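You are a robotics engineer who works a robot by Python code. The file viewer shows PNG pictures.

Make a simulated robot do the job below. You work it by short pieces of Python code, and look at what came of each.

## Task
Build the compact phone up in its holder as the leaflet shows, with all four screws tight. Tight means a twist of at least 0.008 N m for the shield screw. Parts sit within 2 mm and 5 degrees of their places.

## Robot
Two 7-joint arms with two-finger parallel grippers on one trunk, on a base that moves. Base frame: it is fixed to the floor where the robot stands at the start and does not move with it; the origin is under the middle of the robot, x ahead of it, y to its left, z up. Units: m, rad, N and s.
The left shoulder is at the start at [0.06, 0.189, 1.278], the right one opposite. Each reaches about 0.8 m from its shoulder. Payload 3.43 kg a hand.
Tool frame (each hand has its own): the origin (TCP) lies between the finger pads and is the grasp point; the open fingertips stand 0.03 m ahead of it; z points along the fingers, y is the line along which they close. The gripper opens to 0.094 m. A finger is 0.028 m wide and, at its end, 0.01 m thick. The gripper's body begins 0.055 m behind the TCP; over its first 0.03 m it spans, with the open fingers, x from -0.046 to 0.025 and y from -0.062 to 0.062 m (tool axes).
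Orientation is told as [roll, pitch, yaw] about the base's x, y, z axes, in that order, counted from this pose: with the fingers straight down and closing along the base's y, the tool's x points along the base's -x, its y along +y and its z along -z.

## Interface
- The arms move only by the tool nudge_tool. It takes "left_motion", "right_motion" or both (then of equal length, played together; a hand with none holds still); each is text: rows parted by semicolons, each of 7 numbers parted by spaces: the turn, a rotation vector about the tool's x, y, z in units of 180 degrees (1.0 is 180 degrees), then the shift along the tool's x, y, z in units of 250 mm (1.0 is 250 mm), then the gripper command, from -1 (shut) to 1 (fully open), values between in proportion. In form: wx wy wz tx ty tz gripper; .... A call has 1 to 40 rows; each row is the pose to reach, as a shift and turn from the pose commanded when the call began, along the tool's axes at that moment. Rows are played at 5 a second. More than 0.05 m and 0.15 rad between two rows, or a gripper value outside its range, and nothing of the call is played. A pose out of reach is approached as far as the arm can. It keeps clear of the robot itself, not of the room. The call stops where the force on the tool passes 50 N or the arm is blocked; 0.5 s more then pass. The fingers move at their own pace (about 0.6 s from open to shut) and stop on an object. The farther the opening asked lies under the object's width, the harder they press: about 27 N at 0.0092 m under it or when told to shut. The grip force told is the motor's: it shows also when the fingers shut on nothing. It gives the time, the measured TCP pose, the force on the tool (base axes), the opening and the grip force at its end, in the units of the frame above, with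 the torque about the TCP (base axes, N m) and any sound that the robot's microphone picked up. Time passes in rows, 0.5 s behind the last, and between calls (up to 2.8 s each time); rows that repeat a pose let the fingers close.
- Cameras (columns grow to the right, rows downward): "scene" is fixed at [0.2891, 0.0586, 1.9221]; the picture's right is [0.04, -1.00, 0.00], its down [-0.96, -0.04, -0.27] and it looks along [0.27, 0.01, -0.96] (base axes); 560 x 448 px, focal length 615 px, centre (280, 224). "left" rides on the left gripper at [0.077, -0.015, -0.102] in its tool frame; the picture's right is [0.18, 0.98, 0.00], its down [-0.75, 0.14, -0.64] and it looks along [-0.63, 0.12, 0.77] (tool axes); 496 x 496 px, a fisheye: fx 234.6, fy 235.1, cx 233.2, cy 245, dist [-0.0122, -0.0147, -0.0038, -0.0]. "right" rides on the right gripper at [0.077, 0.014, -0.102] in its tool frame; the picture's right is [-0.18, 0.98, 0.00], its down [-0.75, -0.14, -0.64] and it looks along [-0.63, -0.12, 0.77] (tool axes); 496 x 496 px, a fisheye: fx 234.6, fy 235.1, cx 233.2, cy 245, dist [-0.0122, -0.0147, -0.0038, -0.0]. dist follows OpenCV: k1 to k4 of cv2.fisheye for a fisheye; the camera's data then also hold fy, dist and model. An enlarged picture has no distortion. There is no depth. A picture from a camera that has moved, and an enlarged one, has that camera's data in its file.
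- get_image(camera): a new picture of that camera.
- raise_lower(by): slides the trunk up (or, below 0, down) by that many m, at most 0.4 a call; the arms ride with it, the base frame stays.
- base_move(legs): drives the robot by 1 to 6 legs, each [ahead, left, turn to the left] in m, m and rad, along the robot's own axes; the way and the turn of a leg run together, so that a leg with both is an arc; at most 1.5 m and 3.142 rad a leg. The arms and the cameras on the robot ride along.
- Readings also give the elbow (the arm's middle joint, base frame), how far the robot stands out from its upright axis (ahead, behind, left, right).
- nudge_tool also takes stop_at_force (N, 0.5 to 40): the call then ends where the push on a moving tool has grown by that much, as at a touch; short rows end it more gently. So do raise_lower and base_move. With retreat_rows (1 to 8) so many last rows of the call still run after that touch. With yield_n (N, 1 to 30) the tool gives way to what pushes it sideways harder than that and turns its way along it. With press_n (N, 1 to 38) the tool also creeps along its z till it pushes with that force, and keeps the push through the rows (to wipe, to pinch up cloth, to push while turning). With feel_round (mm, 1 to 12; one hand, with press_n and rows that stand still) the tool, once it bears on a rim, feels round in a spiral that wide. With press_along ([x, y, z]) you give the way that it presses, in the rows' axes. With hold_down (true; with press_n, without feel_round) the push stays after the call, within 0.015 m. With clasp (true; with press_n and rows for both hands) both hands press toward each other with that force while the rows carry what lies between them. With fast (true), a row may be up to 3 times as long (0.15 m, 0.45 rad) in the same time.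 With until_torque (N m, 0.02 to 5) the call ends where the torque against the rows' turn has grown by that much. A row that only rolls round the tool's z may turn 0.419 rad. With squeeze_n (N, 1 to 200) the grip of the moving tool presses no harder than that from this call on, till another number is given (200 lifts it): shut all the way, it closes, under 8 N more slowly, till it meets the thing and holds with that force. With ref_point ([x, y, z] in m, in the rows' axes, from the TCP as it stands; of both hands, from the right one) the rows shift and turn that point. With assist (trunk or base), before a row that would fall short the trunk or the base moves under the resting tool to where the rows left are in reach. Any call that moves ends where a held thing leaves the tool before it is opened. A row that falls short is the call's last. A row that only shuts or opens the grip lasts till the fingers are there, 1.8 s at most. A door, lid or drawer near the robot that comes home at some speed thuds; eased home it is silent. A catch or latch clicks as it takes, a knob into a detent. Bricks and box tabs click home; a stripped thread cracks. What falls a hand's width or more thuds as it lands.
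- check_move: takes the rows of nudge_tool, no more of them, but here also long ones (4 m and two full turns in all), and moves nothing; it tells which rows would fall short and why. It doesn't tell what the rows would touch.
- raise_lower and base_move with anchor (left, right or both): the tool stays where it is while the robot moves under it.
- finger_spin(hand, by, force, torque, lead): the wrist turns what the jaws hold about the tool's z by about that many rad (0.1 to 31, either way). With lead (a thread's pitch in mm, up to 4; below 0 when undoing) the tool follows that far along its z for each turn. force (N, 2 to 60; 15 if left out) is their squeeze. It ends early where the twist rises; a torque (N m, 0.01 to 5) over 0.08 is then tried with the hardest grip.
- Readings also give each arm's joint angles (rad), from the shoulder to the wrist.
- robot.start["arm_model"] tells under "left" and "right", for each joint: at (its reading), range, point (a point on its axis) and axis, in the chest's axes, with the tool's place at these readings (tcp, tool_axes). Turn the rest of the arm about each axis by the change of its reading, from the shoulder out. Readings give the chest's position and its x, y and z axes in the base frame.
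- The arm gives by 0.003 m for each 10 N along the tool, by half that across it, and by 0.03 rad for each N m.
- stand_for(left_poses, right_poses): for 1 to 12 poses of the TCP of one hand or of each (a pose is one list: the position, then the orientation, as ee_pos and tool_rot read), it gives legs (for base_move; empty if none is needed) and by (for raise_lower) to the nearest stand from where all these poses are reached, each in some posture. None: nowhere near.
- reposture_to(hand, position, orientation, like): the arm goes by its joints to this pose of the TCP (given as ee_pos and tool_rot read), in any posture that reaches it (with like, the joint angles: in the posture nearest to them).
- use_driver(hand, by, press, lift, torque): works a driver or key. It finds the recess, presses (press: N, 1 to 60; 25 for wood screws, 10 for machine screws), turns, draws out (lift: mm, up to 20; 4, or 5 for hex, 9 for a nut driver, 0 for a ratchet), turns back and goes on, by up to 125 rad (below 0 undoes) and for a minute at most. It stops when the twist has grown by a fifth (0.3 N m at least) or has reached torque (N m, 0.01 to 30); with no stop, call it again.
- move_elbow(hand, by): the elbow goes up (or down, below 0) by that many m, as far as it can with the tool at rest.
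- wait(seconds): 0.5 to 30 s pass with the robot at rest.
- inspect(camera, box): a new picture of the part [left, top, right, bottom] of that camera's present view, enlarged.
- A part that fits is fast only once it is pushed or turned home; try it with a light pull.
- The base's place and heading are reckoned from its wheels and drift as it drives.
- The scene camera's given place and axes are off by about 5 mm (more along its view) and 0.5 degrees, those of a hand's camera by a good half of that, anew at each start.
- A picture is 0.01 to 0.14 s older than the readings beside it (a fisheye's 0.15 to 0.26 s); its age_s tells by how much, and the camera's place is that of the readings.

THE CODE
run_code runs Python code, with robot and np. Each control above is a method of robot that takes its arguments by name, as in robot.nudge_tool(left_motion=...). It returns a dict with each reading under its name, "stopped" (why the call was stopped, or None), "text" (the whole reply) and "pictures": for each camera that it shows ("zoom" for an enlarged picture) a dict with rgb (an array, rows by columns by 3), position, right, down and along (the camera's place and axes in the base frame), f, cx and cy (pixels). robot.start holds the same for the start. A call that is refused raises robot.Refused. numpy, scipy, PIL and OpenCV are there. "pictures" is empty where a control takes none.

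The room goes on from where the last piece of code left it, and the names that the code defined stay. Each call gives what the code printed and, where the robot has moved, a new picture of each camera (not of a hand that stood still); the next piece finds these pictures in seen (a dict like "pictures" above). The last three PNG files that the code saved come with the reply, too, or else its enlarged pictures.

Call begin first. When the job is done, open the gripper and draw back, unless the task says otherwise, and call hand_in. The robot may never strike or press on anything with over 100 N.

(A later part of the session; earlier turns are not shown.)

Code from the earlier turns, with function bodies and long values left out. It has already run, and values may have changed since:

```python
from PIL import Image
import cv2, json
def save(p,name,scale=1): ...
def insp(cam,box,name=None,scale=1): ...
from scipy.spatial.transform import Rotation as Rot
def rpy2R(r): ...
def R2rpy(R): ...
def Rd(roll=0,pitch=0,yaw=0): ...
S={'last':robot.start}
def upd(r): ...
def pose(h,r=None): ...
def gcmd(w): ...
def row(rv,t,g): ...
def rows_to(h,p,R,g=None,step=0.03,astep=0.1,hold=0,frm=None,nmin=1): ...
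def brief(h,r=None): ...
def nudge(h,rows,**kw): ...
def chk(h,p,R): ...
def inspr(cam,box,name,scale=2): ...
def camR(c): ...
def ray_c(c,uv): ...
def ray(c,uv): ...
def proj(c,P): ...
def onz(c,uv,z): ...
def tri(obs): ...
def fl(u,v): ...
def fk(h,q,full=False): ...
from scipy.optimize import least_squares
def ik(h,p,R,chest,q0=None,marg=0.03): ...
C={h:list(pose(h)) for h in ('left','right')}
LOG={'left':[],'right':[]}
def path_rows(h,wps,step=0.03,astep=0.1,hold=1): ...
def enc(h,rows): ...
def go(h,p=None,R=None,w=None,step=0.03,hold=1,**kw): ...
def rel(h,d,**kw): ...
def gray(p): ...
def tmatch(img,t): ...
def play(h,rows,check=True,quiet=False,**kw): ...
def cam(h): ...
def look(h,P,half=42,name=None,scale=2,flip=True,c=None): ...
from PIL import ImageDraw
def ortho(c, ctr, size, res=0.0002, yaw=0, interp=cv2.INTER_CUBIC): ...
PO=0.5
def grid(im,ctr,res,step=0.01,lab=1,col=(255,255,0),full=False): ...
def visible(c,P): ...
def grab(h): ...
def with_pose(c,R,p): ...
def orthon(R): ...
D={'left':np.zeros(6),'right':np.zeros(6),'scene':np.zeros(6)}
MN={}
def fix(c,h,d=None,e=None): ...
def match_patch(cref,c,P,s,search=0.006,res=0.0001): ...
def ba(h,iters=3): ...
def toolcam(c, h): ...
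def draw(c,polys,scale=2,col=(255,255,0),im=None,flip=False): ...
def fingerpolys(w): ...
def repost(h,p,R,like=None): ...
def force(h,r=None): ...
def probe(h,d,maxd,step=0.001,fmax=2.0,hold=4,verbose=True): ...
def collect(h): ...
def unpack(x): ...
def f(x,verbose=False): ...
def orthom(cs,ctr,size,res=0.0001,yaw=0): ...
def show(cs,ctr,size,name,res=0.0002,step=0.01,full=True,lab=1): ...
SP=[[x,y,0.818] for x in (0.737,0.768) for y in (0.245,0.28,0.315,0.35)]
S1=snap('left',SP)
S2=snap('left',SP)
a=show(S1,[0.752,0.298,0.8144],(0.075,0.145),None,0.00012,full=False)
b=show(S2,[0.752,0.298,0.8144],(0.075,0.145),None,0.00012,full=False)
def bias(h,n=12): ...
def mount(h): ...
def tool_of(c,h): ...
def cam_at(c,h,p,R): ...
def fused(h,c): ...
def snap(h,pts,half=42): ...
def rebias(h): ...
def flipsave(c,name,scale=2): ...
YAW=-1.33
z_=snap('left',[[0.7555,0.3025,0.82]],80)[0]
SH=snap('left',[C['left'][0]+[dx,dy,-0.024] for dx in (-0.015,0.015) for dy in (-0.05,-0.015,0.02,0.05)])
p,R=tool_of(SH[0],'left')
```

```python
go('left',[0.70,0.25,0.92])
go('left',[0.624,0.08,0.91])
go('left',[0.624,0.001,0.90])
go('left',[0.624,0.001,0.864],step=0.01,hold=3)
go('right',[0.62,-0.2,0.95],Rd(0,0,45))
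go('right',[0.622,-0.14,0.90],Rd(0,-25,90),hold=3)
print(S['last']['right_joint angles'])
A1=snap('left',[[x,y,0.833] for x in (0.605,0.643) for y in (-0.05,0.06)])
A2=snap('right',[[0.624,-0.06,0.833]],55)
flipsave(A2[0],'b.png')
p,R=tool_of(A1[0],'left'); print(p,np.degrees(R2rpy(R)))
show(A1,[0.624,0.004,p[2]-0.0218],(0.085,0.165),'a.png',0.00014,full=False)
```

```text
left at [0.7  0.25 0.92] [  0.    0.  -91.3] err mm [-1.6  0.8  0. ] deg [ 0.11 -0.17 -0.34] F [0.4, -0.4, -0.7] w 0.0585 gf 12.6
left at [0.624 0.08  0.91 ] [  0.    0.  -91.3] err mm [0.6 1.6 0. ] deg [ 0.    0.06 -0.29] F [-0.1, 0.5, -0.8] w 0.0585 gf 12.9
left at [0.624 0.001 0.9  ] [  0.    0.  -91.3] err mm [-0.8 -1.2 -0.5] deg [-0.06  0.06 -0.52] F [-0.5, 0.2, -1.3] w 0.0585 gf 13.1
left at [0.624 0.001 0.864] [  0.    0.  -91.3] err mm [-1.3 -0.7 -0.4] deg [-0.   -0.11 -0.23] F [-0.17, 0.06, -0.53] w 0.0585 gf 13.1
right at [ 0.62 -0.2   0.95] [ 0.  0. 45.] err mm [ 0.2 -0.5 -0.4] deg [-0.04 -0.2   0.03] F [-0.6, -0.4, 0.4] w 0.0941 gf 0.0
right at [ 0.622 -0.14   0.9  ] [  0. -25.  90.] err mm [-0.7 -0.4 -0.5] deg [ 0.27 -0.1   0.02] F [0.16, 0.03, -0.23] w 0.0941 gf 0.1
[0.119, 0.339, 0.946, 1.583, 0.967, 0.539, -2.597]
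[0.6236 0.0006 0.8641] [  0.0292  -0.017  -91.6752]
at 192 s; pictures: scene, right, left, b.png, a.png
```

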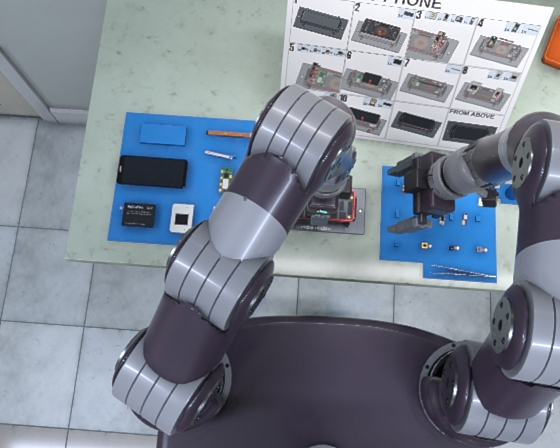

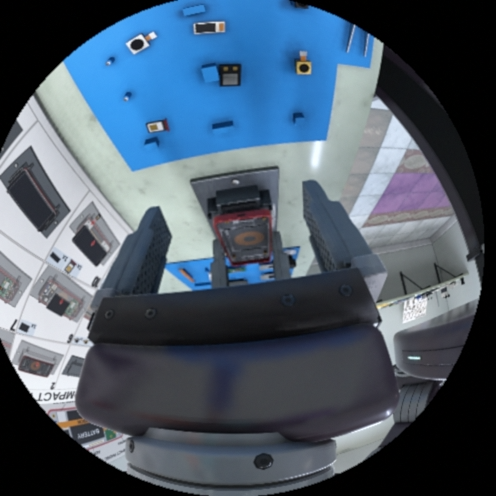

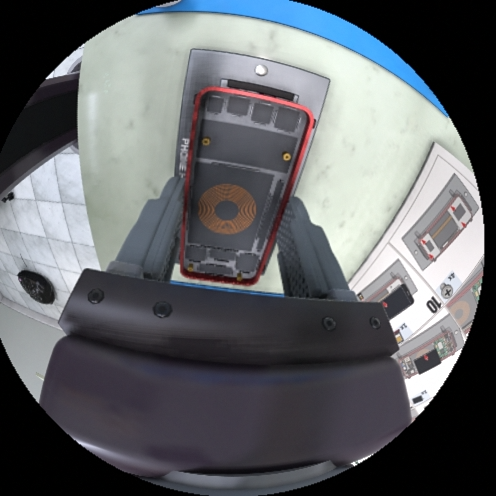

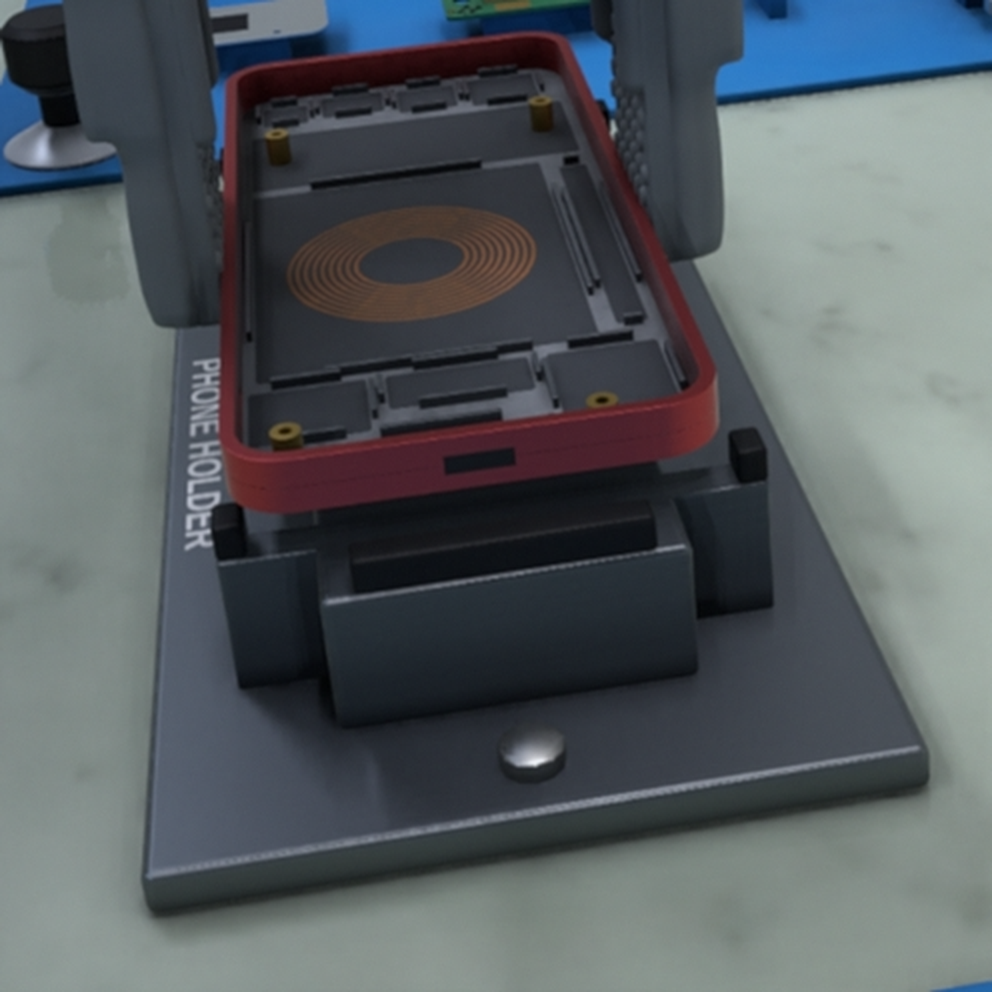

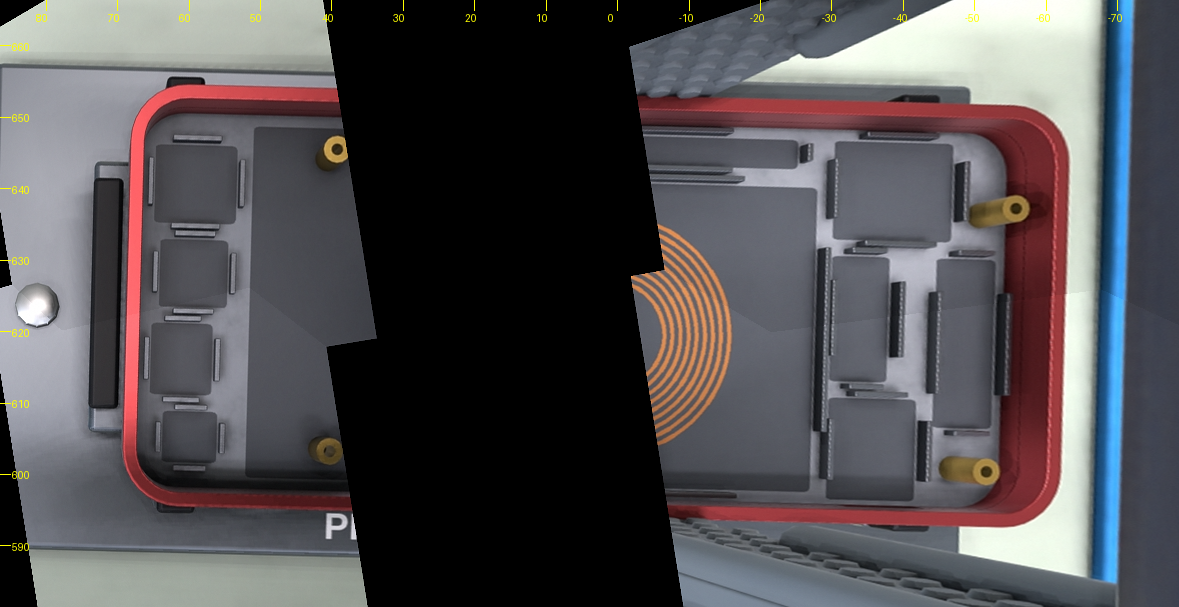

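```python
go('left',[0.6257,0.0016,0.8612],step=0.01,hold=4)
A1=snap('left',[[x,y,0.833] for x in (0.605,0.643) for y in (-0.05,0.06)])
p,R=tool_of(A1[0],'left'); print(p,np.degrees(R2rpy(R)),A1[0]['position'])
a=show(A1,[0.625,0.06,p[2]-0.0218],(0.076,0.04),None,0.00008,0.005,full=False)
b=show(A1,[0.625,-0.048,p[2]-0.0218],(0.076,0.04),None,0.00008,0.005,full=False)
save(np.hstack([a,b]),'a.png')
```

```text
left at [0.6257 0.0016 0.8612] [  0.    0.  -91.3] err mm [-1.2 -0.7 -0.3] deg [ 0.   -0.   -0.46] F [-0.19, -0.25, -0.49] w 0.0585 gf 12.7
[0.6249 0.0013 0.861 ] [  0.0333   0.0334 -91.6909] [0.6133 0.0732 0.9557]
at 193 s; pictures: scene, left, a.png
```

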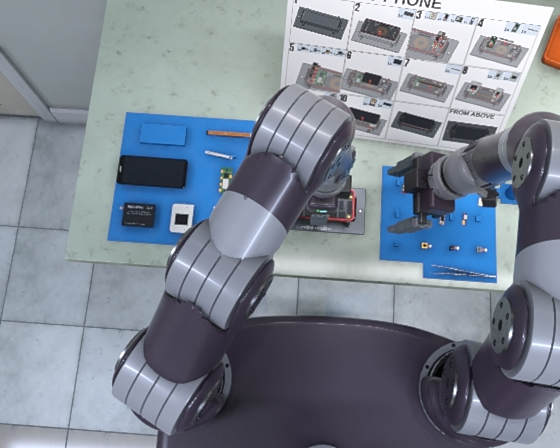

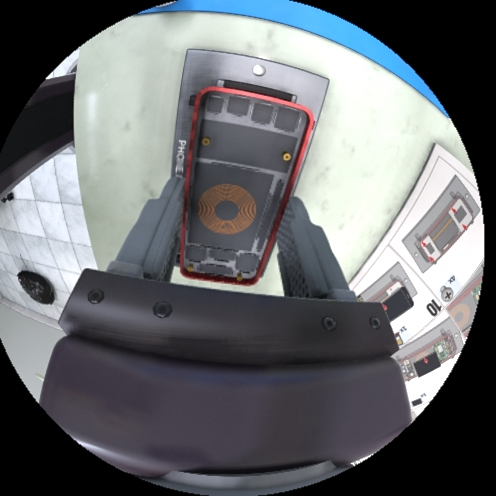

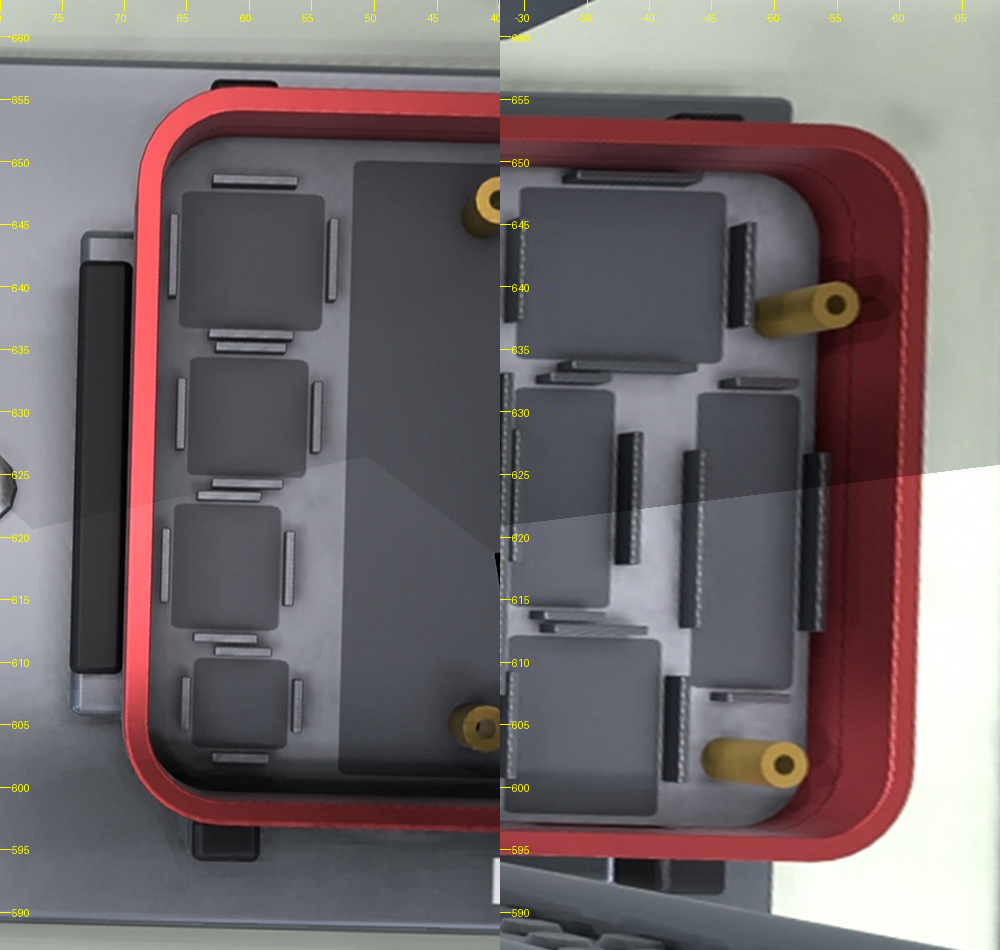

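```python
go('left',[0.6256,0.0012,0.8612],hold=3)
o=probe('left',[0,0,-1],0.010,fmax=3)
A2=snap('right',[[0.624,-0.06,0.833]],42)
flipsave(A2[0],'b.png')
```

```text
left at [0.6256 0.0012 0.8612] [  0.    0.  -91.3] err mm [-1.1 -0.3 -0.3] deg [ 0.   -0.   -0.46] F [0.37, 0.11, -0.03] w 0.0585 gf 13.3
  cmd [0.6256 0.0012 0.8602] meas [0.6257 0.001  0.859 ] dF [0.2 0.1 0.4]
  cmd [0.6256 0.0012 0.8592] meas [0.6253 0.0005 0.86  ] dF [0.  0.1 0.2]
  cmd [0.6256 0.0012 0.8582] meas [0.6254 0.0011 0.8585] dF [0.2 0.4 0.7]
  cmd [0.6256 0.0012 0.8572] meas [0.6259 0.0007 0.8565] dF [-1.5  0.6  0.8]
  cmd [0.6256 0.0012 0.8562] meas [0.6243 0.0017 0.8577] dF [-0.3  0.1  0.3]
  cmd [0.6256 0.0012 0.8552] meas [0.6254 0.0014 0.856 ] dF [ 0.1 -0.9  0.9]
  cmd [0.6256 0.0012 0.8542] meas [0.6248 0.0003 0.8547] dF [ 0.2 -1.   2.2]
  cmd [0.6256 0.0012 0.8532] meas [0.6247 0.0003 0.8547] dF [-0.3 -0.7  5.9]
at 204 s; pictures: scene, left, b.png
```

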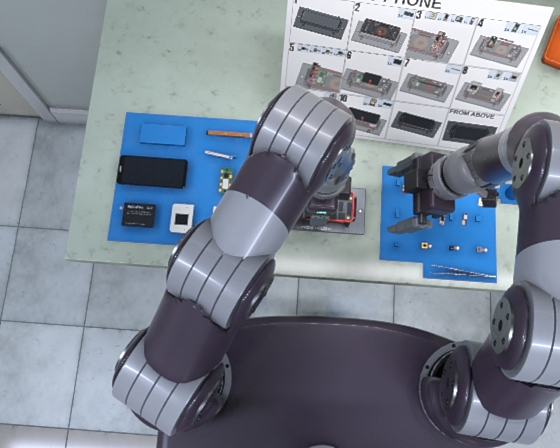

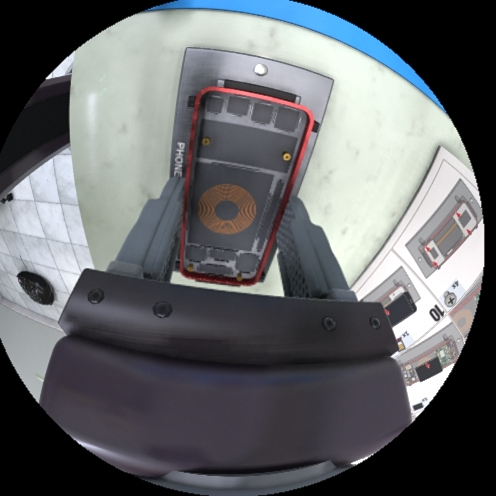

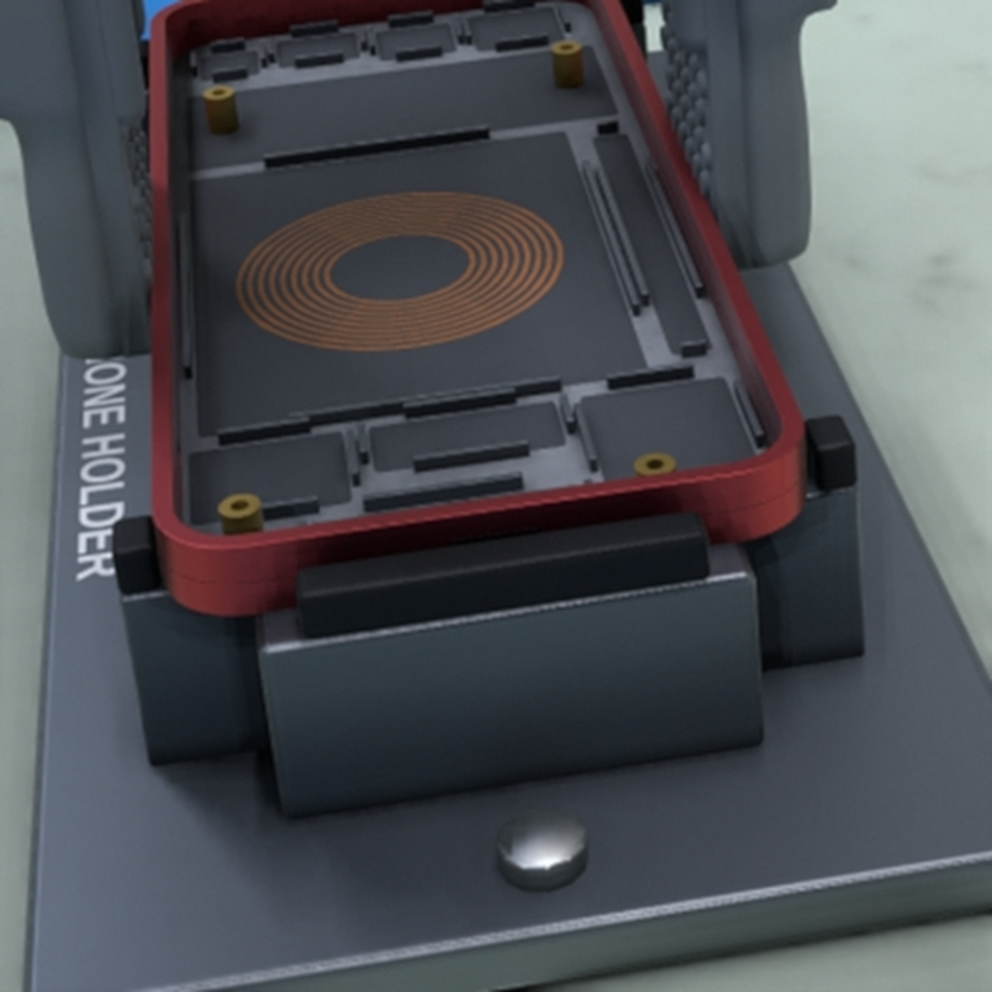

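```python
for z in (0.8522,0.8512,0.8535,0.855,0.856,0.857,0.8545,0.8535):
    go('left',[0.6256,0.0012,z],hold=4)
go('left',w=0.072,hold=3)
go('left',[0.6256,0.0012,0.89],step=0.01,hold=3)
```

```text
left at [0.6256 0.0012 0.8522] [  0.    0.  -91.3] err mm [-0.9 -0.9  2.5] deg [-0.06 -0.06 -0.46] F [-0.44, -0.69, 7.71] w 0.0585 gf 13.1
left at [0.6256 0.0012 0.8512] [  0.    0.  -91.3] err mm [-0.8 -0.9  3.4] deg [-0.06 -0.06 -0.46] F [-0.67, -0.36, 10.96] w 0.0585 gf 12.6
left at [0.6256 0.0012 0.8535] [  0.    0.  -91.3] err mm [-0.8 -0.8  1.2] deg [-0.06 -0.06 -0.46] F [-0.09, -0.61, 4.85] w 0.0585 gf 12.9
left at [0.6256 0.0012 0.855 ] [  0.    0.  -91.3] err mm [-0.9 -0.8 -0.3] deg [-0.06 -0.06 -0.34] F [0.31, -1.32, -0.66] w 0.0585 gf 12.3
left at [0.6256 0.0012 0.856 ] [  0.    0.  -91.3] err mm [-1.7  0.   0.2] deg [-0.06 -0.06 -0.34] F [0.43, -1.38, -0.55] w 0.0585 gf 12.7
left at [0.6256 0.0012 0.857 ] [  0.    0.  -91.3] err mm [-0.6 -0.4  0. ] deg [-0.12 -0.05 -0.34] F [0.64, -1.28, -0.97] w 0.0585 gf 12.0
left at [0.6256 0.0012 0.8545] [  0.    0.  -91.3] err mm [-1.5  0.  -0.1] deg [-0.06 -0.06 -0.34] F [0.38, -1.12, -0.36] w 0.0585 gf 12.8
left at [0.6256 0.0012 0.8535] [  0.    0.  -91.3] err mm [-1.5  0.   0.8] deg [-0.06 -0.06 -0.34] F [0.93, -0.86, 1.49] w 0.0585 gf 12.8
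left at [0.6256 0.0012 0.8535] [  0.    0.  -91.3] err mm [-1.   1.3 -0.7] deg [-0.06  0.06 -0.34] F [0.32, -0.51, 0.41] w 0.0716 gf 0.1
left at [0.6256 0.0012 0.89  ] [  0.    0.  -91.3] err mm [0.6 0.1 0. ] deg [-0.06  0.06 -0.34] F [-0.08, -0.04, 0.24] w 0.0716 gf 0.1
at 216 s; pictures: scene, left
```

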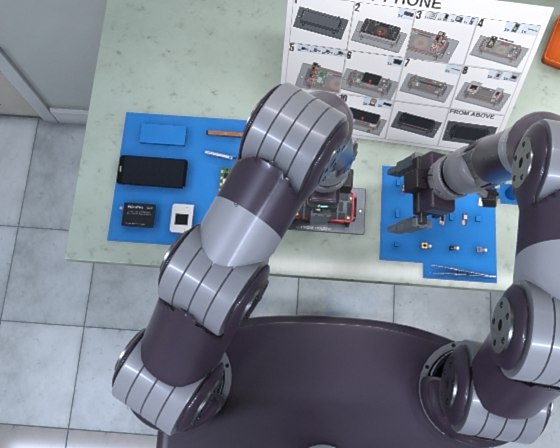

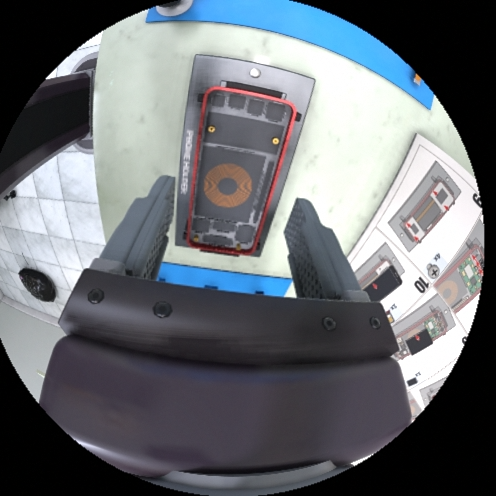

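```python
SP=[[0.6245+dx,0.003+dy,0.829] for dx in (-0.016,0.016) for dy in (-0.052,-0.018,0.018,0.052)]
SV=[]
def survey(h,p,R):
    go(h,p,R,hold=3,quiet=True); c=fix(cam(h),h)
    SV.append((h,snap(h,[P for P in SP if visible(c,P)])))
go('right',[0.60,-0.24,0.96],Rd(0,0,80),quiet=True)
go('left',w=0.094,quiet=True)
for y,z in ((0.06,0.89),(-0.012,0.885),(-0.065,0.885),(-0.115,0.885)):
    survey('left',[0.638,y,z],Rd(0,0,-90))
go('left',[0.63,-0.02,0.92],Rd(0,0,-50),quiet=True)
survey('left',[0.62,0.01,0.89],Rd(0,0,0))
go('left',[0.62,0.12,0.95],Rd(0,0,-40),quiet=True)
go('left',[0.62,0.27,0.95],Rd(0,0,-70),quiet=True)
go('right',[0.62,-0.12,0.93],Rd(0,0,90),quiet=True)
for y,z in ((-0.06,0.89),(0.03,0.885),(0.08,0.885),(0.125,0.89)):
    survey('right',[0.640,y,z],Rd(0,0,90))
go('right',[0.62,-0.05,0.93],quiet=True)
print([(h,len(c),c[0]['position']) for h,c in SV])
show(SV[2][1],[0.6245,0.003,0.8265],(0.075,0.145),'a.png',0.00012,full=False)
```

```text
[('left', 6, array([0.6231, 0.1323, 0.985 ])), ('left', 8, array([0.6229, 0.0609, 0.9797])), ('left', 6, array([0.6225, 0.0071, 0.9797])), ('left', 4, array([ 0.6228, -0.043 ,  0.98  ])), ('left', 8, array([ 0.548 , -0.0029,  0.9842])), ('right', 5, array([ 0.6229, -0.1399,  0.9924])), ('right', 8, array([ 0.6228, -0.0496,  0.9885])), ('right', 6, array([0.6238, 0.0005, 0.9887])), ('right', 4, array([0.6231, 0.0455, 0.9936]))]
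at 241 s; pictures: scene, right, left, a.png
```

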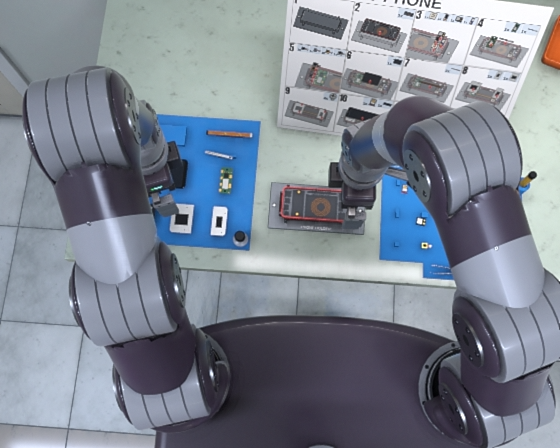

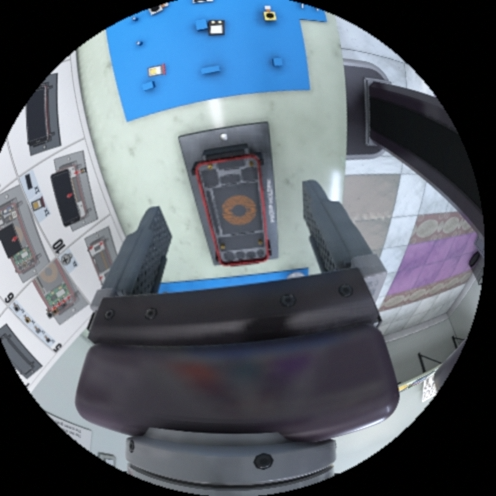

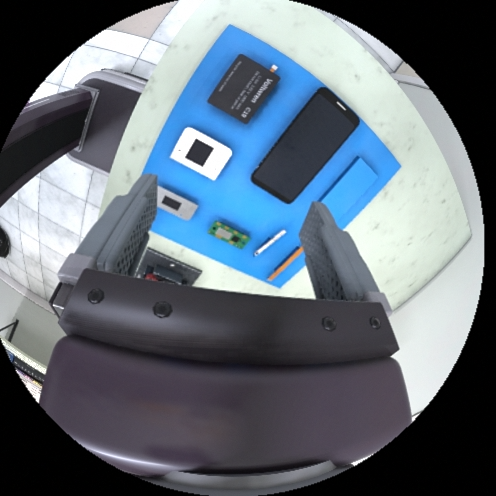

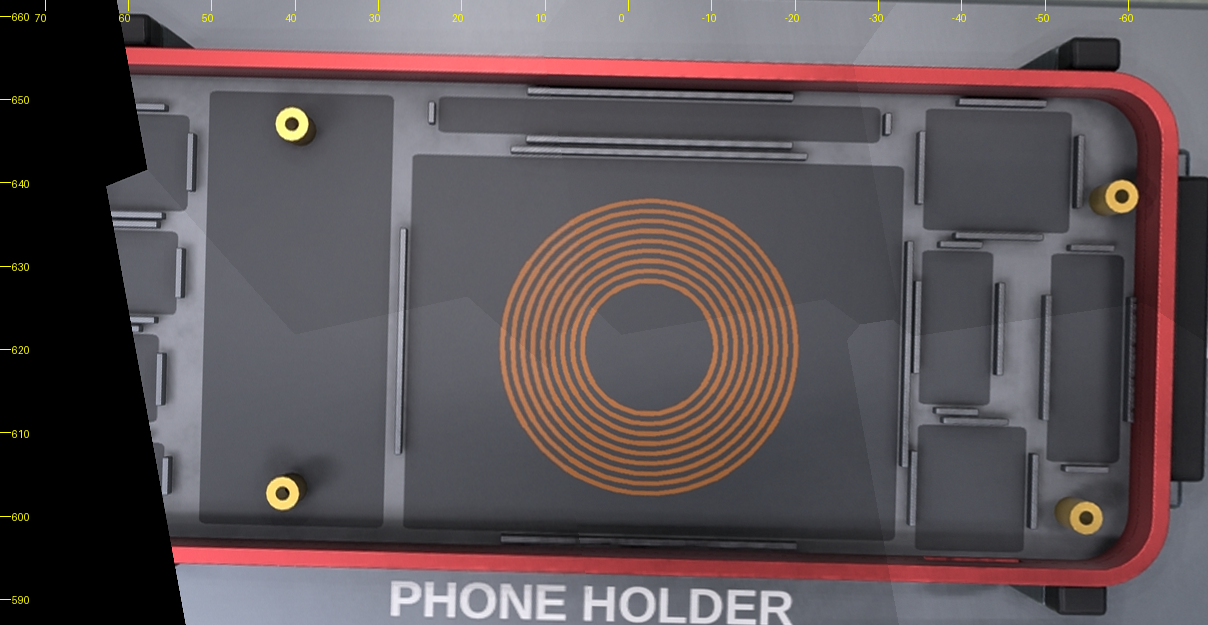

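```python
from scipy.ndimage import map_coordinates, gaussian_filter1d
def Rz(a): return Rot.from_euler('z',a).as_matrix()
SF={'O':np.array([0.6246,0.0029,0.8265]),'R':Rz(np.radians(-1.3))}
def s2w(P): return SF['O']+(np.asarray(P,float)*1e-3)@SF['R'].T
def w2s(P): return (np.asarray(P,float)-SF['O'])@SF['R']*1e3
CH={'red':np.array([1,-.5,-.5]),'lum':np.ones(3)/3,'gold':np.array([.6,.4,-1]),'blue':np.array([-1,0,1.]),'R':np.array([1.,0,0]),'green':np.array([-.5,1,-.5])}
def find_edges(cs,P,N,ch,pol,search,thr=8,ds=0.00004):
    # P,N world; pol=+1: channel grows along N. returns ray dirs in camera frame, ok mask, px/m
    s=np.arange(-search-5*ds,search+5.01*ds,ds); Q=P[:,None,:]+s[None,:,None]*N[:,None,:]
    best=np.full(len(P),2.0); prof=np.zeros((len(P),len(s),3)); sc=np.zeros(len(P))
    for c in cs:
        uv=proj(c,Q); hh,ww=c['rgb'].shape[:2]
        m=np.minimum(np.minimum(uv[...,0],ww-uv[...,0]),np.minimum(uv[...,1],hh-uv[...,1])).min(1); k=m>best
        if k.any():
            prof[k]=cv2.remap(np.float32(c['rgb']),np.float32(uv[k,:,0]-PO),np.float32(uv[k,:,1]-PO),cv2.INTER_LINEAR); best[k]=m[k]
            sc[k]=np.linalg.norm(uv[k,-1]-uv[k,0],axis=1)/(s[-1]-s[0])
    W=np.array([CH[x] for x in ch]); v=np.einsum('nsc,nc->ns',prof,W)
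    g=gaussian_filter1d(v,2.5,axis=1,order=1,mode='nearest')*2.5*2.5
    g=np.where(np.array(pol)[:,None]==0,np.abs(g),g*np.array(pol)[:,None])
    gw=g*(1-0.4*(s/search)**2)[None]; j=np.argmax(gw[:,5:-5],1)+5; i=np.arange(len(P))
    a,b,c_=g[i,j-1],g[i,j],g[i,j+1]; den=a-2*b+c_; off=np.where(den<-1e-6,0.5*(a-c_)/np.minimum(den,-1e-6),9)
    ok=(best>2.0)&(b>thr)&(np.abs(off)<1.0)
    X=P+(s[j]+np.clip(off,-1,1)*ds)[:,None]*N
    d=(X-cs[0]['position'])@camR(cs[0]); return d/np.linalg.norm(d,axis=1)[:,None],ok,sc
def circ(c,r,z,n=16):
    t=np.arange(n)*2*np.pi/n; N=np.stack([np.cos(t),np.sin(t),0*t],1); return np.array([c[0],c[1],z])+r*N,N
def rrect(c,A,B,r,z,na=10,nb=24,nc=3,frac=1.0):
    P=[];N=[]
    for s in (-1,1):
        for t in np.linspace(-1,1,nb)*frac: P.append([s*A,t*(B-r),0]); N.append([s,0,0])
        for t in np.linspace(-1,1,na)*frac: P.append([t*(A-r),s*B,0]); N.append([0,s,0])
        for s2 in (-1,1):
            for t in (np.arange(nc)+0.5)/max(nc,1)*np.pi/2:
                n=np.array([s*np.cos(t),s2*np.sin(t),0]); P.append(np.array([s*(A-r),s2*(B-r),0])+r*n); N.append(n)
    return np.array(P,float)+[c[0],c[1],z],np.array(N,float)
pw=[w2s([x/1e3,y/1e3,0.8265])[:2] for x,y in ((646.3,39.2),(603.4,40.3),(638.0,-57.2),(600.5,-53.1))]; cw=w2s([0.6203,-0.0027,0.8265])[:2]
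MP=np.r_[29.6,65.7,8,1.7,6.6,4.8,1.95,0.85,7.7,17.9,cw,np.ravel(pw)]
def shell_model(m=None,coil=True,posts=(0,1,2,3),rim=True):
    m=MP if m is None else m
    A,B,r,t,hr,hp,rp,rh,ci,co=m[:10]; L=[]
    # (P,N,channel,polarity,silhouette sign)
    if rim: L+=[rrect((0,0),A,B,r,hr)+('red',-1,1),rrect((0,0),A-t,B-t,r-t,hr)+('red',1,-1)]
    if coil: L+=[circ(m[10:12],ci,0,20)+('red',1,0),circ(m[10:12],co,0,32)+('red',-1,0)]
    for k in posts: L+=[circ(m[12+2*k:14+2*k],rp,hp,14)+('gold',-1,1),circ(m[12+2*k:14+2*k],rh,hp,10)+('R',1,0)]
    return cat(L)
def cat(L):
    return (np.vstack([l[0] for l in L]),np.vstack([l[1] for l in L]),sum([[l[2]]*len(l[0]) for l in L],[]),np.concatenate([[l[3]]*len(l[0]) for l in L]),np.concatenate([[l[4]]*len(l[0]) for l in L]))
def moved(cs,e,piv):
    E=Rot.from_rotvec(e[:3]).as_matrix(); R=E@camR(cs[0]); p=piv+E@(cs[0]['position']-piv)+e[3:]
    return [with_pose(c,R,p) for c in cs]
def edge_obs(cs,Pw,Nw,ch,pol,sil,search,thr=8):
    v=Pw-cs[0]['position']; v/=np.linalg.norm(v,axis=1)[:,None]
    d,ok,sc=find_edges(cs,Pw,Nw,ch,pol,search,thr)
    ok&=((v*Nw).sum(1)*sil>=-0.01)
    return d,ok
def edge_res(c,d,Pw,Nw):
    # distance (m) of the model edge from the seen ray, measured across the ray
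    dw=d@camR(c).T; T=np.cross(Nw,[0,0,1.]); m=np.cross(T,dw); m/=np.linalg.norm(m,axis=1)[:,None]
    return ((Pw-c['position'])*m).sum(1)
def rob(r,k=1.5): return r/np.sqrt(np.sqrt(1+(r/k)**4))**1 if False else np.sign(r)*k*np.sqrt(np.log1p((r/k)**2))
def locate(cs,model=None,searches=(0.0022,0.001,0.0004,0.0003),verbose=False,sp=0.0007,sr=0.0015):
    P,N,ch,pol,sil=model or shell_model(); Pw=s2w(P); Nw=N@SF['R'].T
    piv=cs[0]['position']+0.13*(0.77*camR(cs[0])[:,2]); e=np.zeros(6)
    for se in searches:
        d,ok=edge_obs(moved(cs,e,piv),Pw,Nw,ch,pol,sil,se); sg=max(se/8,0.00005)
        def f(e): return np.r_[rob(edge_res(moved(cs[:1],e,piv)[0],d[ok],Pw[ok],Nw[ok])/sg),e[:3]/sr,e[3:]/sp]
        s=least_squares(f,e,x_scale=1e-3); e=s.x
    r=edge_res(moved(cs[:1],e,piv)[0],d[ok],Pw[ok],Nw[ok])*1e3
    if verbose: print('loc n',ok.sum(),'inl',(abs(r)<0.1).sum(),'med %.3f'%np.median(abs(r)),'e',np.degrees(e[:3]).round(2),(e[3:]*1e3).round(2))
    return moved(cs,e,piv),e,(abs(r)<0.1).sum()
EV=np.array([locate(cs,verbose=True)[1] for h,cs in SV])
piv=[cs[0]['position']+0.13*(0.77*camR(cs[0])[:,2]) for h,cs in SV]
for se in (0.0008,0.0005,0.0003,0.0003):
    P,N,ch,pol,sil=shell_model(); ob=[edge_obs(moved(cs,EV[i],piv[i]),s2w(P),N@SF['R'].T,ch,pol,sil,se) for i,(h,cs) in enumerate(SV)]
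    def f(x):
        m=x[:20]; E=x[20:].reshape(-1,6); P,N=shell_model(m)[:2]; Pw=s2w(P); Nw=N@SF['R'].T
        return np.concatenate([rob(edge_res(moved(cs[:1],E[i],piv[i])[0],ob[i][0][ob[i][1]],Pw[ob[i][1]],Nw[ob[i][1]])/max(se/8,0.00005)) for i,(h,cs) in enumerate(SV)]+[(E/np.array([0.0015]*3+[0.0007]*3)).ravel()])
    s=least_squares(f,np.r_[MP,EV.ravel()],x_scale=np.r_[[1]*20,[1e-3]*EV.size]); MP=s.x[:20]; EV=s.x[20:].reshape(-1,6); print(MP.round(2),np.median(abs(s.fun)))
print(np.degrees(EV[:,:3]).round(2),(EV[:,3:]*1e3).round(2))
```

```text
loc n 96 inl 89 med 0.040 e [-0.07 -0.04 -0.01] [-0.32  0.15 -0.5 ]
loc n 115 inl 102 med 0.037 e [0.15 0.02 0.05] [-0.18 -1.06 -0.16]
loc n 116 inl 107 med 0.049 e [0.12 0.03 0.02] [ 0.05 -0.4  -0.05]
loc n 57 inl 49 med 0.041 e [-0.07 -0.02 -0.19] [0.2  0.47 0.68]
loc n 103 inl 93 med 0.038 e [-0.1  -0.    0.06] [-0.55 -0.62  0.79]
loc n 65 inl 62 med 0.024 e [-0.05  0.02  0.45] [0.06 0.28 2.71]
loc n 115 inl 105 med 0.050 e [-0.11  0.06  0.31] [-0.56 -0.4   1.72]
loc n 76 inl 66 med 0.037 e [-0.04  0.1   0.34] [-0.9  -0.89  0.83]
loc n 64 inl 61 med 0.028 e [-0.07  0.03 -0.15] [ 0.34 -1.41  1.36]
[ 29.52  65.64   8.06   1.89   6.33   4.83   1.89   0.78   7.62  17.84  -3.53  -5.96  21.43  36.3  -21.4   36.37  15.33 -59.96 -22.   -56.72] 0.2340675173212769
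[ 29.52  65.66   8.02   1.92   6.3    4.85   1.9    0.79   7.62  17.84  -3.49  -5.96  21.42  36.32 -21.4   36.34  15.42 -59.93 -21.9  -56.73] 0.2787103476267494
[ 29.52  65.65   8.01   1.93   6.3    4.85   1.89   0.79   7.62  17.84  -3.49  -5.96  21.42  36.32 -21.4   36.33  15.42 -59.93 -21.89 -56.73] 0.3159466257011426
[ 29.52  65.65   8.01   1.93   6.29   4.85   1.89   0.79   7.62  17.84  -3.49  -5.96  21.42  36.32 -21.4   36.33  15.42 -59.93 -21.89 -56.73] 0.32003932448842476
[[-0.11  0.02  0.16]
 [ 0.08 -0.15  0.15]
 [ 0.07 -0.03  0.14]
 [-0.04 -0.03  0.07]
 [-0.01 -0.03  0.28]
 [ 0.02  0.07  0.46]
 [-0.11 -0.04  0.49]
 [-0.12 -0.05  0.46]
 [-0.05 -0.01  0.45]] [[ 0.25 -0.76 -1.37]
 [ 0.27 -1.53 -0.81]
 [ 0.76 -0.67 -0.61]
 [ 1.19  0.36 -0.36]
 [ 0.36 -1.08  0.15]
 [ 0.17  0.71  1.9 ]
 [-0.1  -0.42  0.97]
 [-0.63 -1.04  0.23]
 [-0.23 -1.68  0.94]]
at 241 s; pictures: none, as the robot has not moved
```

```python
SVL=[moved(cs,EV[i],piv[i]) for i,(h,cs) in enumerate(SV)]
def in_frame(c,O,R):
    return with_pose(c,R.T@camR(c),R.T@(c['position']-O))
SVS=[[in_frame(c,SF['O'],SF['R']) for c in cs] for cs in SVL]   # cameras in shell frame (m)
SF['O']=SF['O']-np.array([0.0002,-0.0007,0.0001]); SF['R']=Rz(np.radians(-1.6)); SYAW=-1.6
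def from_frame(c): return with_pose(c,SF['R']@camR(c),SF['R']@c['position']+SF['O'])
SVL=[[from_frame(c) for c in cs] for cs in SVS]
def sshow(cs,ctr,size,name=None,res=0.08,step=5,full=False,polys=(),col=(0,255,0)):
    if isinstance(cs,dict): cs=[cs]
    cs=[in_frame(c,SF['O'],SF['R']) for c in cs]; ctr=np.array(ctr,float)*1e-3
    im=grid(orthom(cs,ctr,np.array([size,size] if np.isscalar(size) else size)*1e-3,res*1e-3),ctr,res*1e-3,step*1e-3,full=full)
    if len(polys):
        I=Image.fromarray(im); d=ImageDraw.Draw(I); W,H=I.size; cp=cs[0]['position']
        for pl in polys:
            Q=np.array(pl,float)*1e-3; Q=cp+(Q-cp)*((ctr[2]-cp[2])/(Q[:,2]-cp[2]))[:,None]
            d.line([((W-1)/2-(q[1]-ctr[1])/res*1e3,(H-1)/2-(q[0]-ctr[0])/res*1e3) for q in Q],fill=col)
        im=np.array(I)
    if name: save(im,name)
    return im
def rect(c,sa,sb,z=0,ang=0):
    R=Rz(np.radians(ang)); return [np.array([c[0],c[1],z])+R@np.array([i*sa/2,j*sb/2,0]) for i,j in ((1,1),(1,-1),(-1,-1),(-1,1),(1,1))]
off=np.array([755.8,303.0]); cw_=np.array([752.3,297.2])
PK={}
for n,(x,y,sa,sb) in dict(silver=(774.4,358.1,11.4,11.4),gold=(761.2,358.4,9.7,9.7),ear=(748.8,360,10.2,8.8),front=(737.3,359.2,7.6,7.6),mb=(756.6,339.2,51.6,21.8),bat=(752.3,297,44.6,58.7),aer=(779.3,296.2,4.3,52.6),spk=(773.4,256,14.4,17.4),vib=(754.7,261,18.3,8.4),cage=(735.7,259.1,14.9,12.8),port=(751.2,245.6,24.7,8.6)).items():
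    q=Rz(np.radians(1.33))[:2,:2]@(np.array([x,y])-cw_)*1.004+MP[10:12]; PK[n]=np.r_[q,sa,sb]
def fit_pad(n,views):
    x=PK[n].copy()
    for se in (0.0005,0.0003):
        P,N=rrect(x[:2],x[2]/2,x[3]/2,0.7,0,12,12,0); obs=[]
        for cs in views:
            d,ok,sc=find_edges(cs,s2w(P),N@SF['R'].T,['lum']*len(P),[1]*len(P),se,3); obs.append((cs[0],d,ok))
        t=np.abs(np.where(np.abs(N[:,0])>0.5,(P[:,1]-x[1])/x[3],(P[:,0]-x[0])/x[2]))>0.32   # beside the ribs
        def f(x):
            P,N=rrect(x[:2],x[2]/2,x[3]/2,0.7,0,12,12,0)
            return np.concatenate([rob(edge_res(c,d[ok&t],s2w(P)[ok&t],(N@SF['R'].T)[ok&t])/0.00005) for c,d,ok in obs]+[(x-PK[n])/0.5])
        s=least_squares(f,x); x=s.x
    return x,len(s.fun)
for n in PK:
    x,k=fit_pad(n,[SVL[i] for i in (1,2,3,6,7,8)]); print(n,x.round(2),k); PK[n]=x
pol=[rect(v[:2],v[2],v[3]) for v in PK.values()]
a=sshow(SVL[1],[0,48,0],(62,38),res=0.06,polys=pol); b=sshow(SVL[3],[0,-49,0],(62,36),res=0.06,polys=pol)
save(np.hstack([a,b]),'a.png')
```

```text
silver [17.17 55.67 11.5  12.04] 75
gold [ 4.01 55.66  9.94  9.99] 76
ear [-8.67 57.19 10.5   9.02] 74
front [-20.13  55.71   7.52   8.  ] 70
mb [ 0.01 36.31 51.78 22.04] 85
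bat [-3.47 -6.51 44.79 58.8 ] 89
aer [23.75 -6.53  4.28 52.85] 70
spk [ 18.64 -47.08  14.5   17.47] 84
vib [ -0.23 -42.59  18.38   8.5 ] 84
cage [-19.37 -44.82  15.    12.98] 84
port [ -3.47 -58.12  24.86   8.71] 78
at 241 s; pictures: a.png
```

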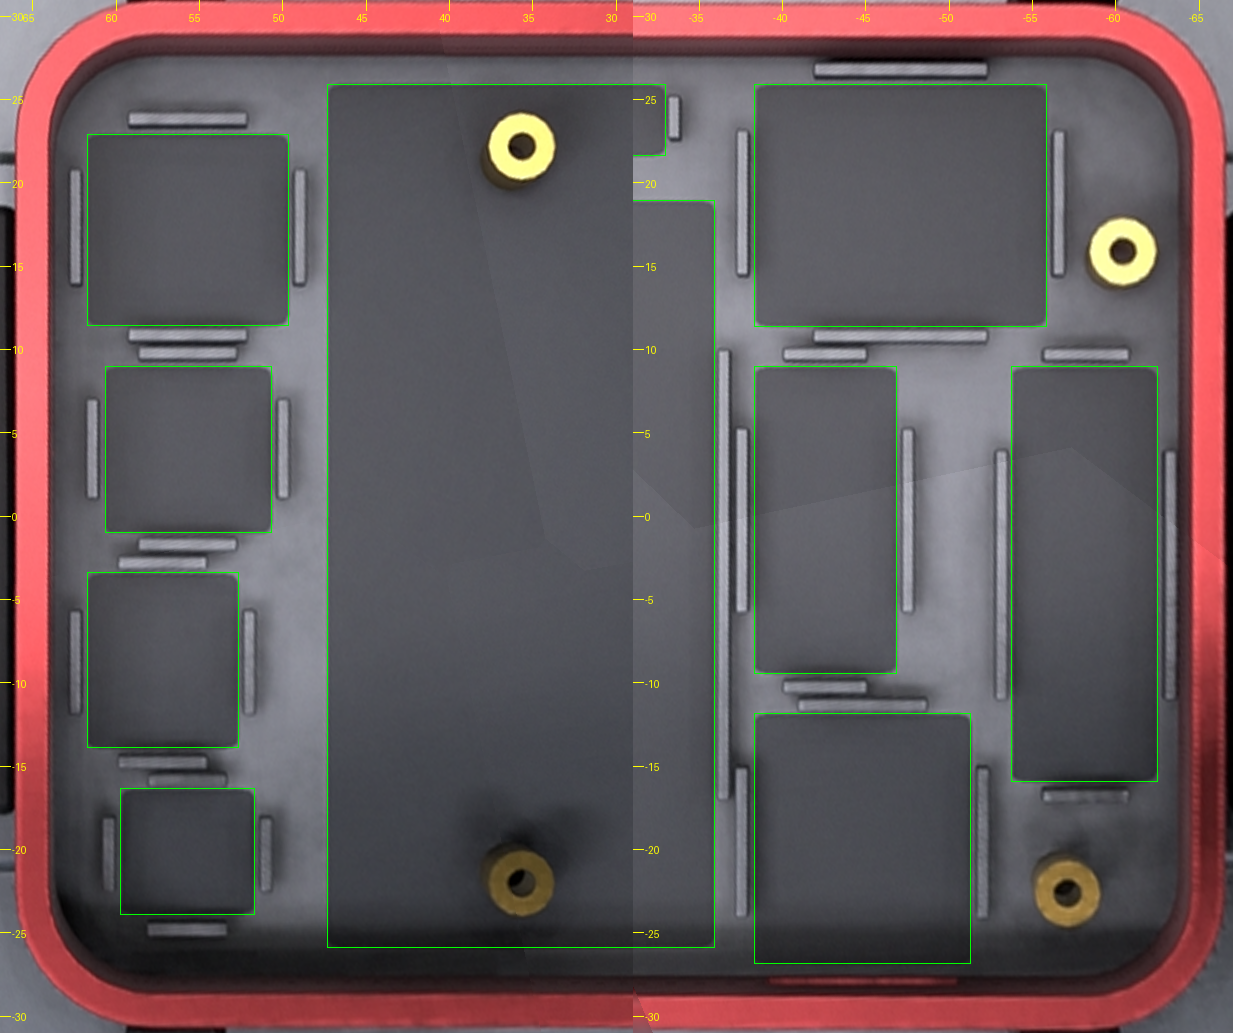

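```python
LP=[[15,-56,5],[-20,-54,5],[0,-6,0],[21,40,5],[-21,40,5]]
def loc(h,model=None,pts=None,extra=(),verbose=True,half=42,**kw):
    c=cam(h); p,R=fused(h,c); c=cam_at(c,h,p,R)
    pts=[s2w(q) for q in (LP if pts is None else pts)]
    cs=[cam_at(look(h,P,half,c=c),h,p,R) for P in pts if visible(c,P)]+[cam_at(look(h,P,42,c=c),h,p,R) for P in extra]
    cs,e,n=locate(cs,model,verbose=verbose,**kw); return cs
def tips(cs,h):
    p,R=tool_of(cs[0],h); return w2s(p+R@[0,0,0.03]),np.degrees(R2rpy(SF['R'].T@R))
def stip(a,b,z): return s2w([a,b,z])+[0,0,0.03]
RR=Rd(0,0,90+SYAW); RL=Rd(0,0,-90+SYAW)
rebias('right')
go('right',stip(0,-10,25),RR,w=0.053,hold=2)
go('right',stip(0,-10,9),step=0.008,hold=3)
cs=loc('right'); print(tips(cs,'right'))
o=probe('right',[0,0,-1],0.006,step=0.0007,fmax=2)
cs=loc('right'); print(tips(cs,'right'))
sshow(cs,[0,-20,6.3],(80,100),'a.png',res=0.1)
go('right',stip(0,-10,30))
```

```text
rebias right [-0.4354 -0.1354  0.0354] [-0.028  -0.1636  0.0784]
right at [ 0.6241 -0.0064  0.8814] [ 0.   0.  88.4] err mm [-1.8  0.1 -1.2] deg [-0.06  0.    0.18] F [-0.24, 0.31, -0.25] w 0.0523 gf 0.1
right at [ 0.6241 -0.0064  0.8654] [ 0.   0.  88.4] err mm [ 0.2  0.3 -0. ] deg [ 0.06 -0.    0.18] F [0.14, 0.11, -0.11] w 0.0523 gf 0.1
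loc n 145 inl 144 med 0.017 e [-0.01  0.03  0.12] [0.17 0.04 0.92]
(array([ 0.2689, -9.5557,  9.7774]), array([ 0.0022, -0.0524, 90.2476]))
  cmd [ 0.6241 -0.0064  0.8647] meas [ 0.6244 -0.0045  0.8651] dF [ 0.5  0.1 -0.1]
  cmd [ 0.6241 -0.0064  0.864 ] meas [ 0.6244 -0.0059  0.8649] dF [ 0.2  0.4 -0.5]
  cmd [ 0.6241 -0.0064  0.8633] meas [ 0.6238 -0.0052  0.8626] dF [ 0.2  0.5 -0.2]
  cmd [ 0.6241 -0.0064  0.8626] meas [ 0.6237 -0.0051  0.8628] dF [ 0.3  0.1 -0.3]
  cmd [ 0.6241 -0.0064  0.8619] meas [ 0.6237 -0.0052  0.8626] dF [0.  0.9 1.2]
  cmd [ 0.6241 -0.0064  0.8612] meas [ 0.6237 -0.0053  0.8626] dF [0.2 0.8 2.3]
loc n 140 inl 137 med 0.020 e [0.03 0.05 0.09] [ 0.14 -0.04  1.13]
(array([-0.4398, -9.4935,  6.6626]), array([ 0.0203, -0.0676, 90.2525]))
right at [ 0.6241 -0.0064  0.8864] [ 0.   0.  88.4] err mm [-1.3 -0.  -0.1] deg [ 0.06 -0.    0.18] F [-0.1, -1.0, 0.4] w 0.0523 gf 0.0
at 252 s; pictures: scene, right, a.png
```

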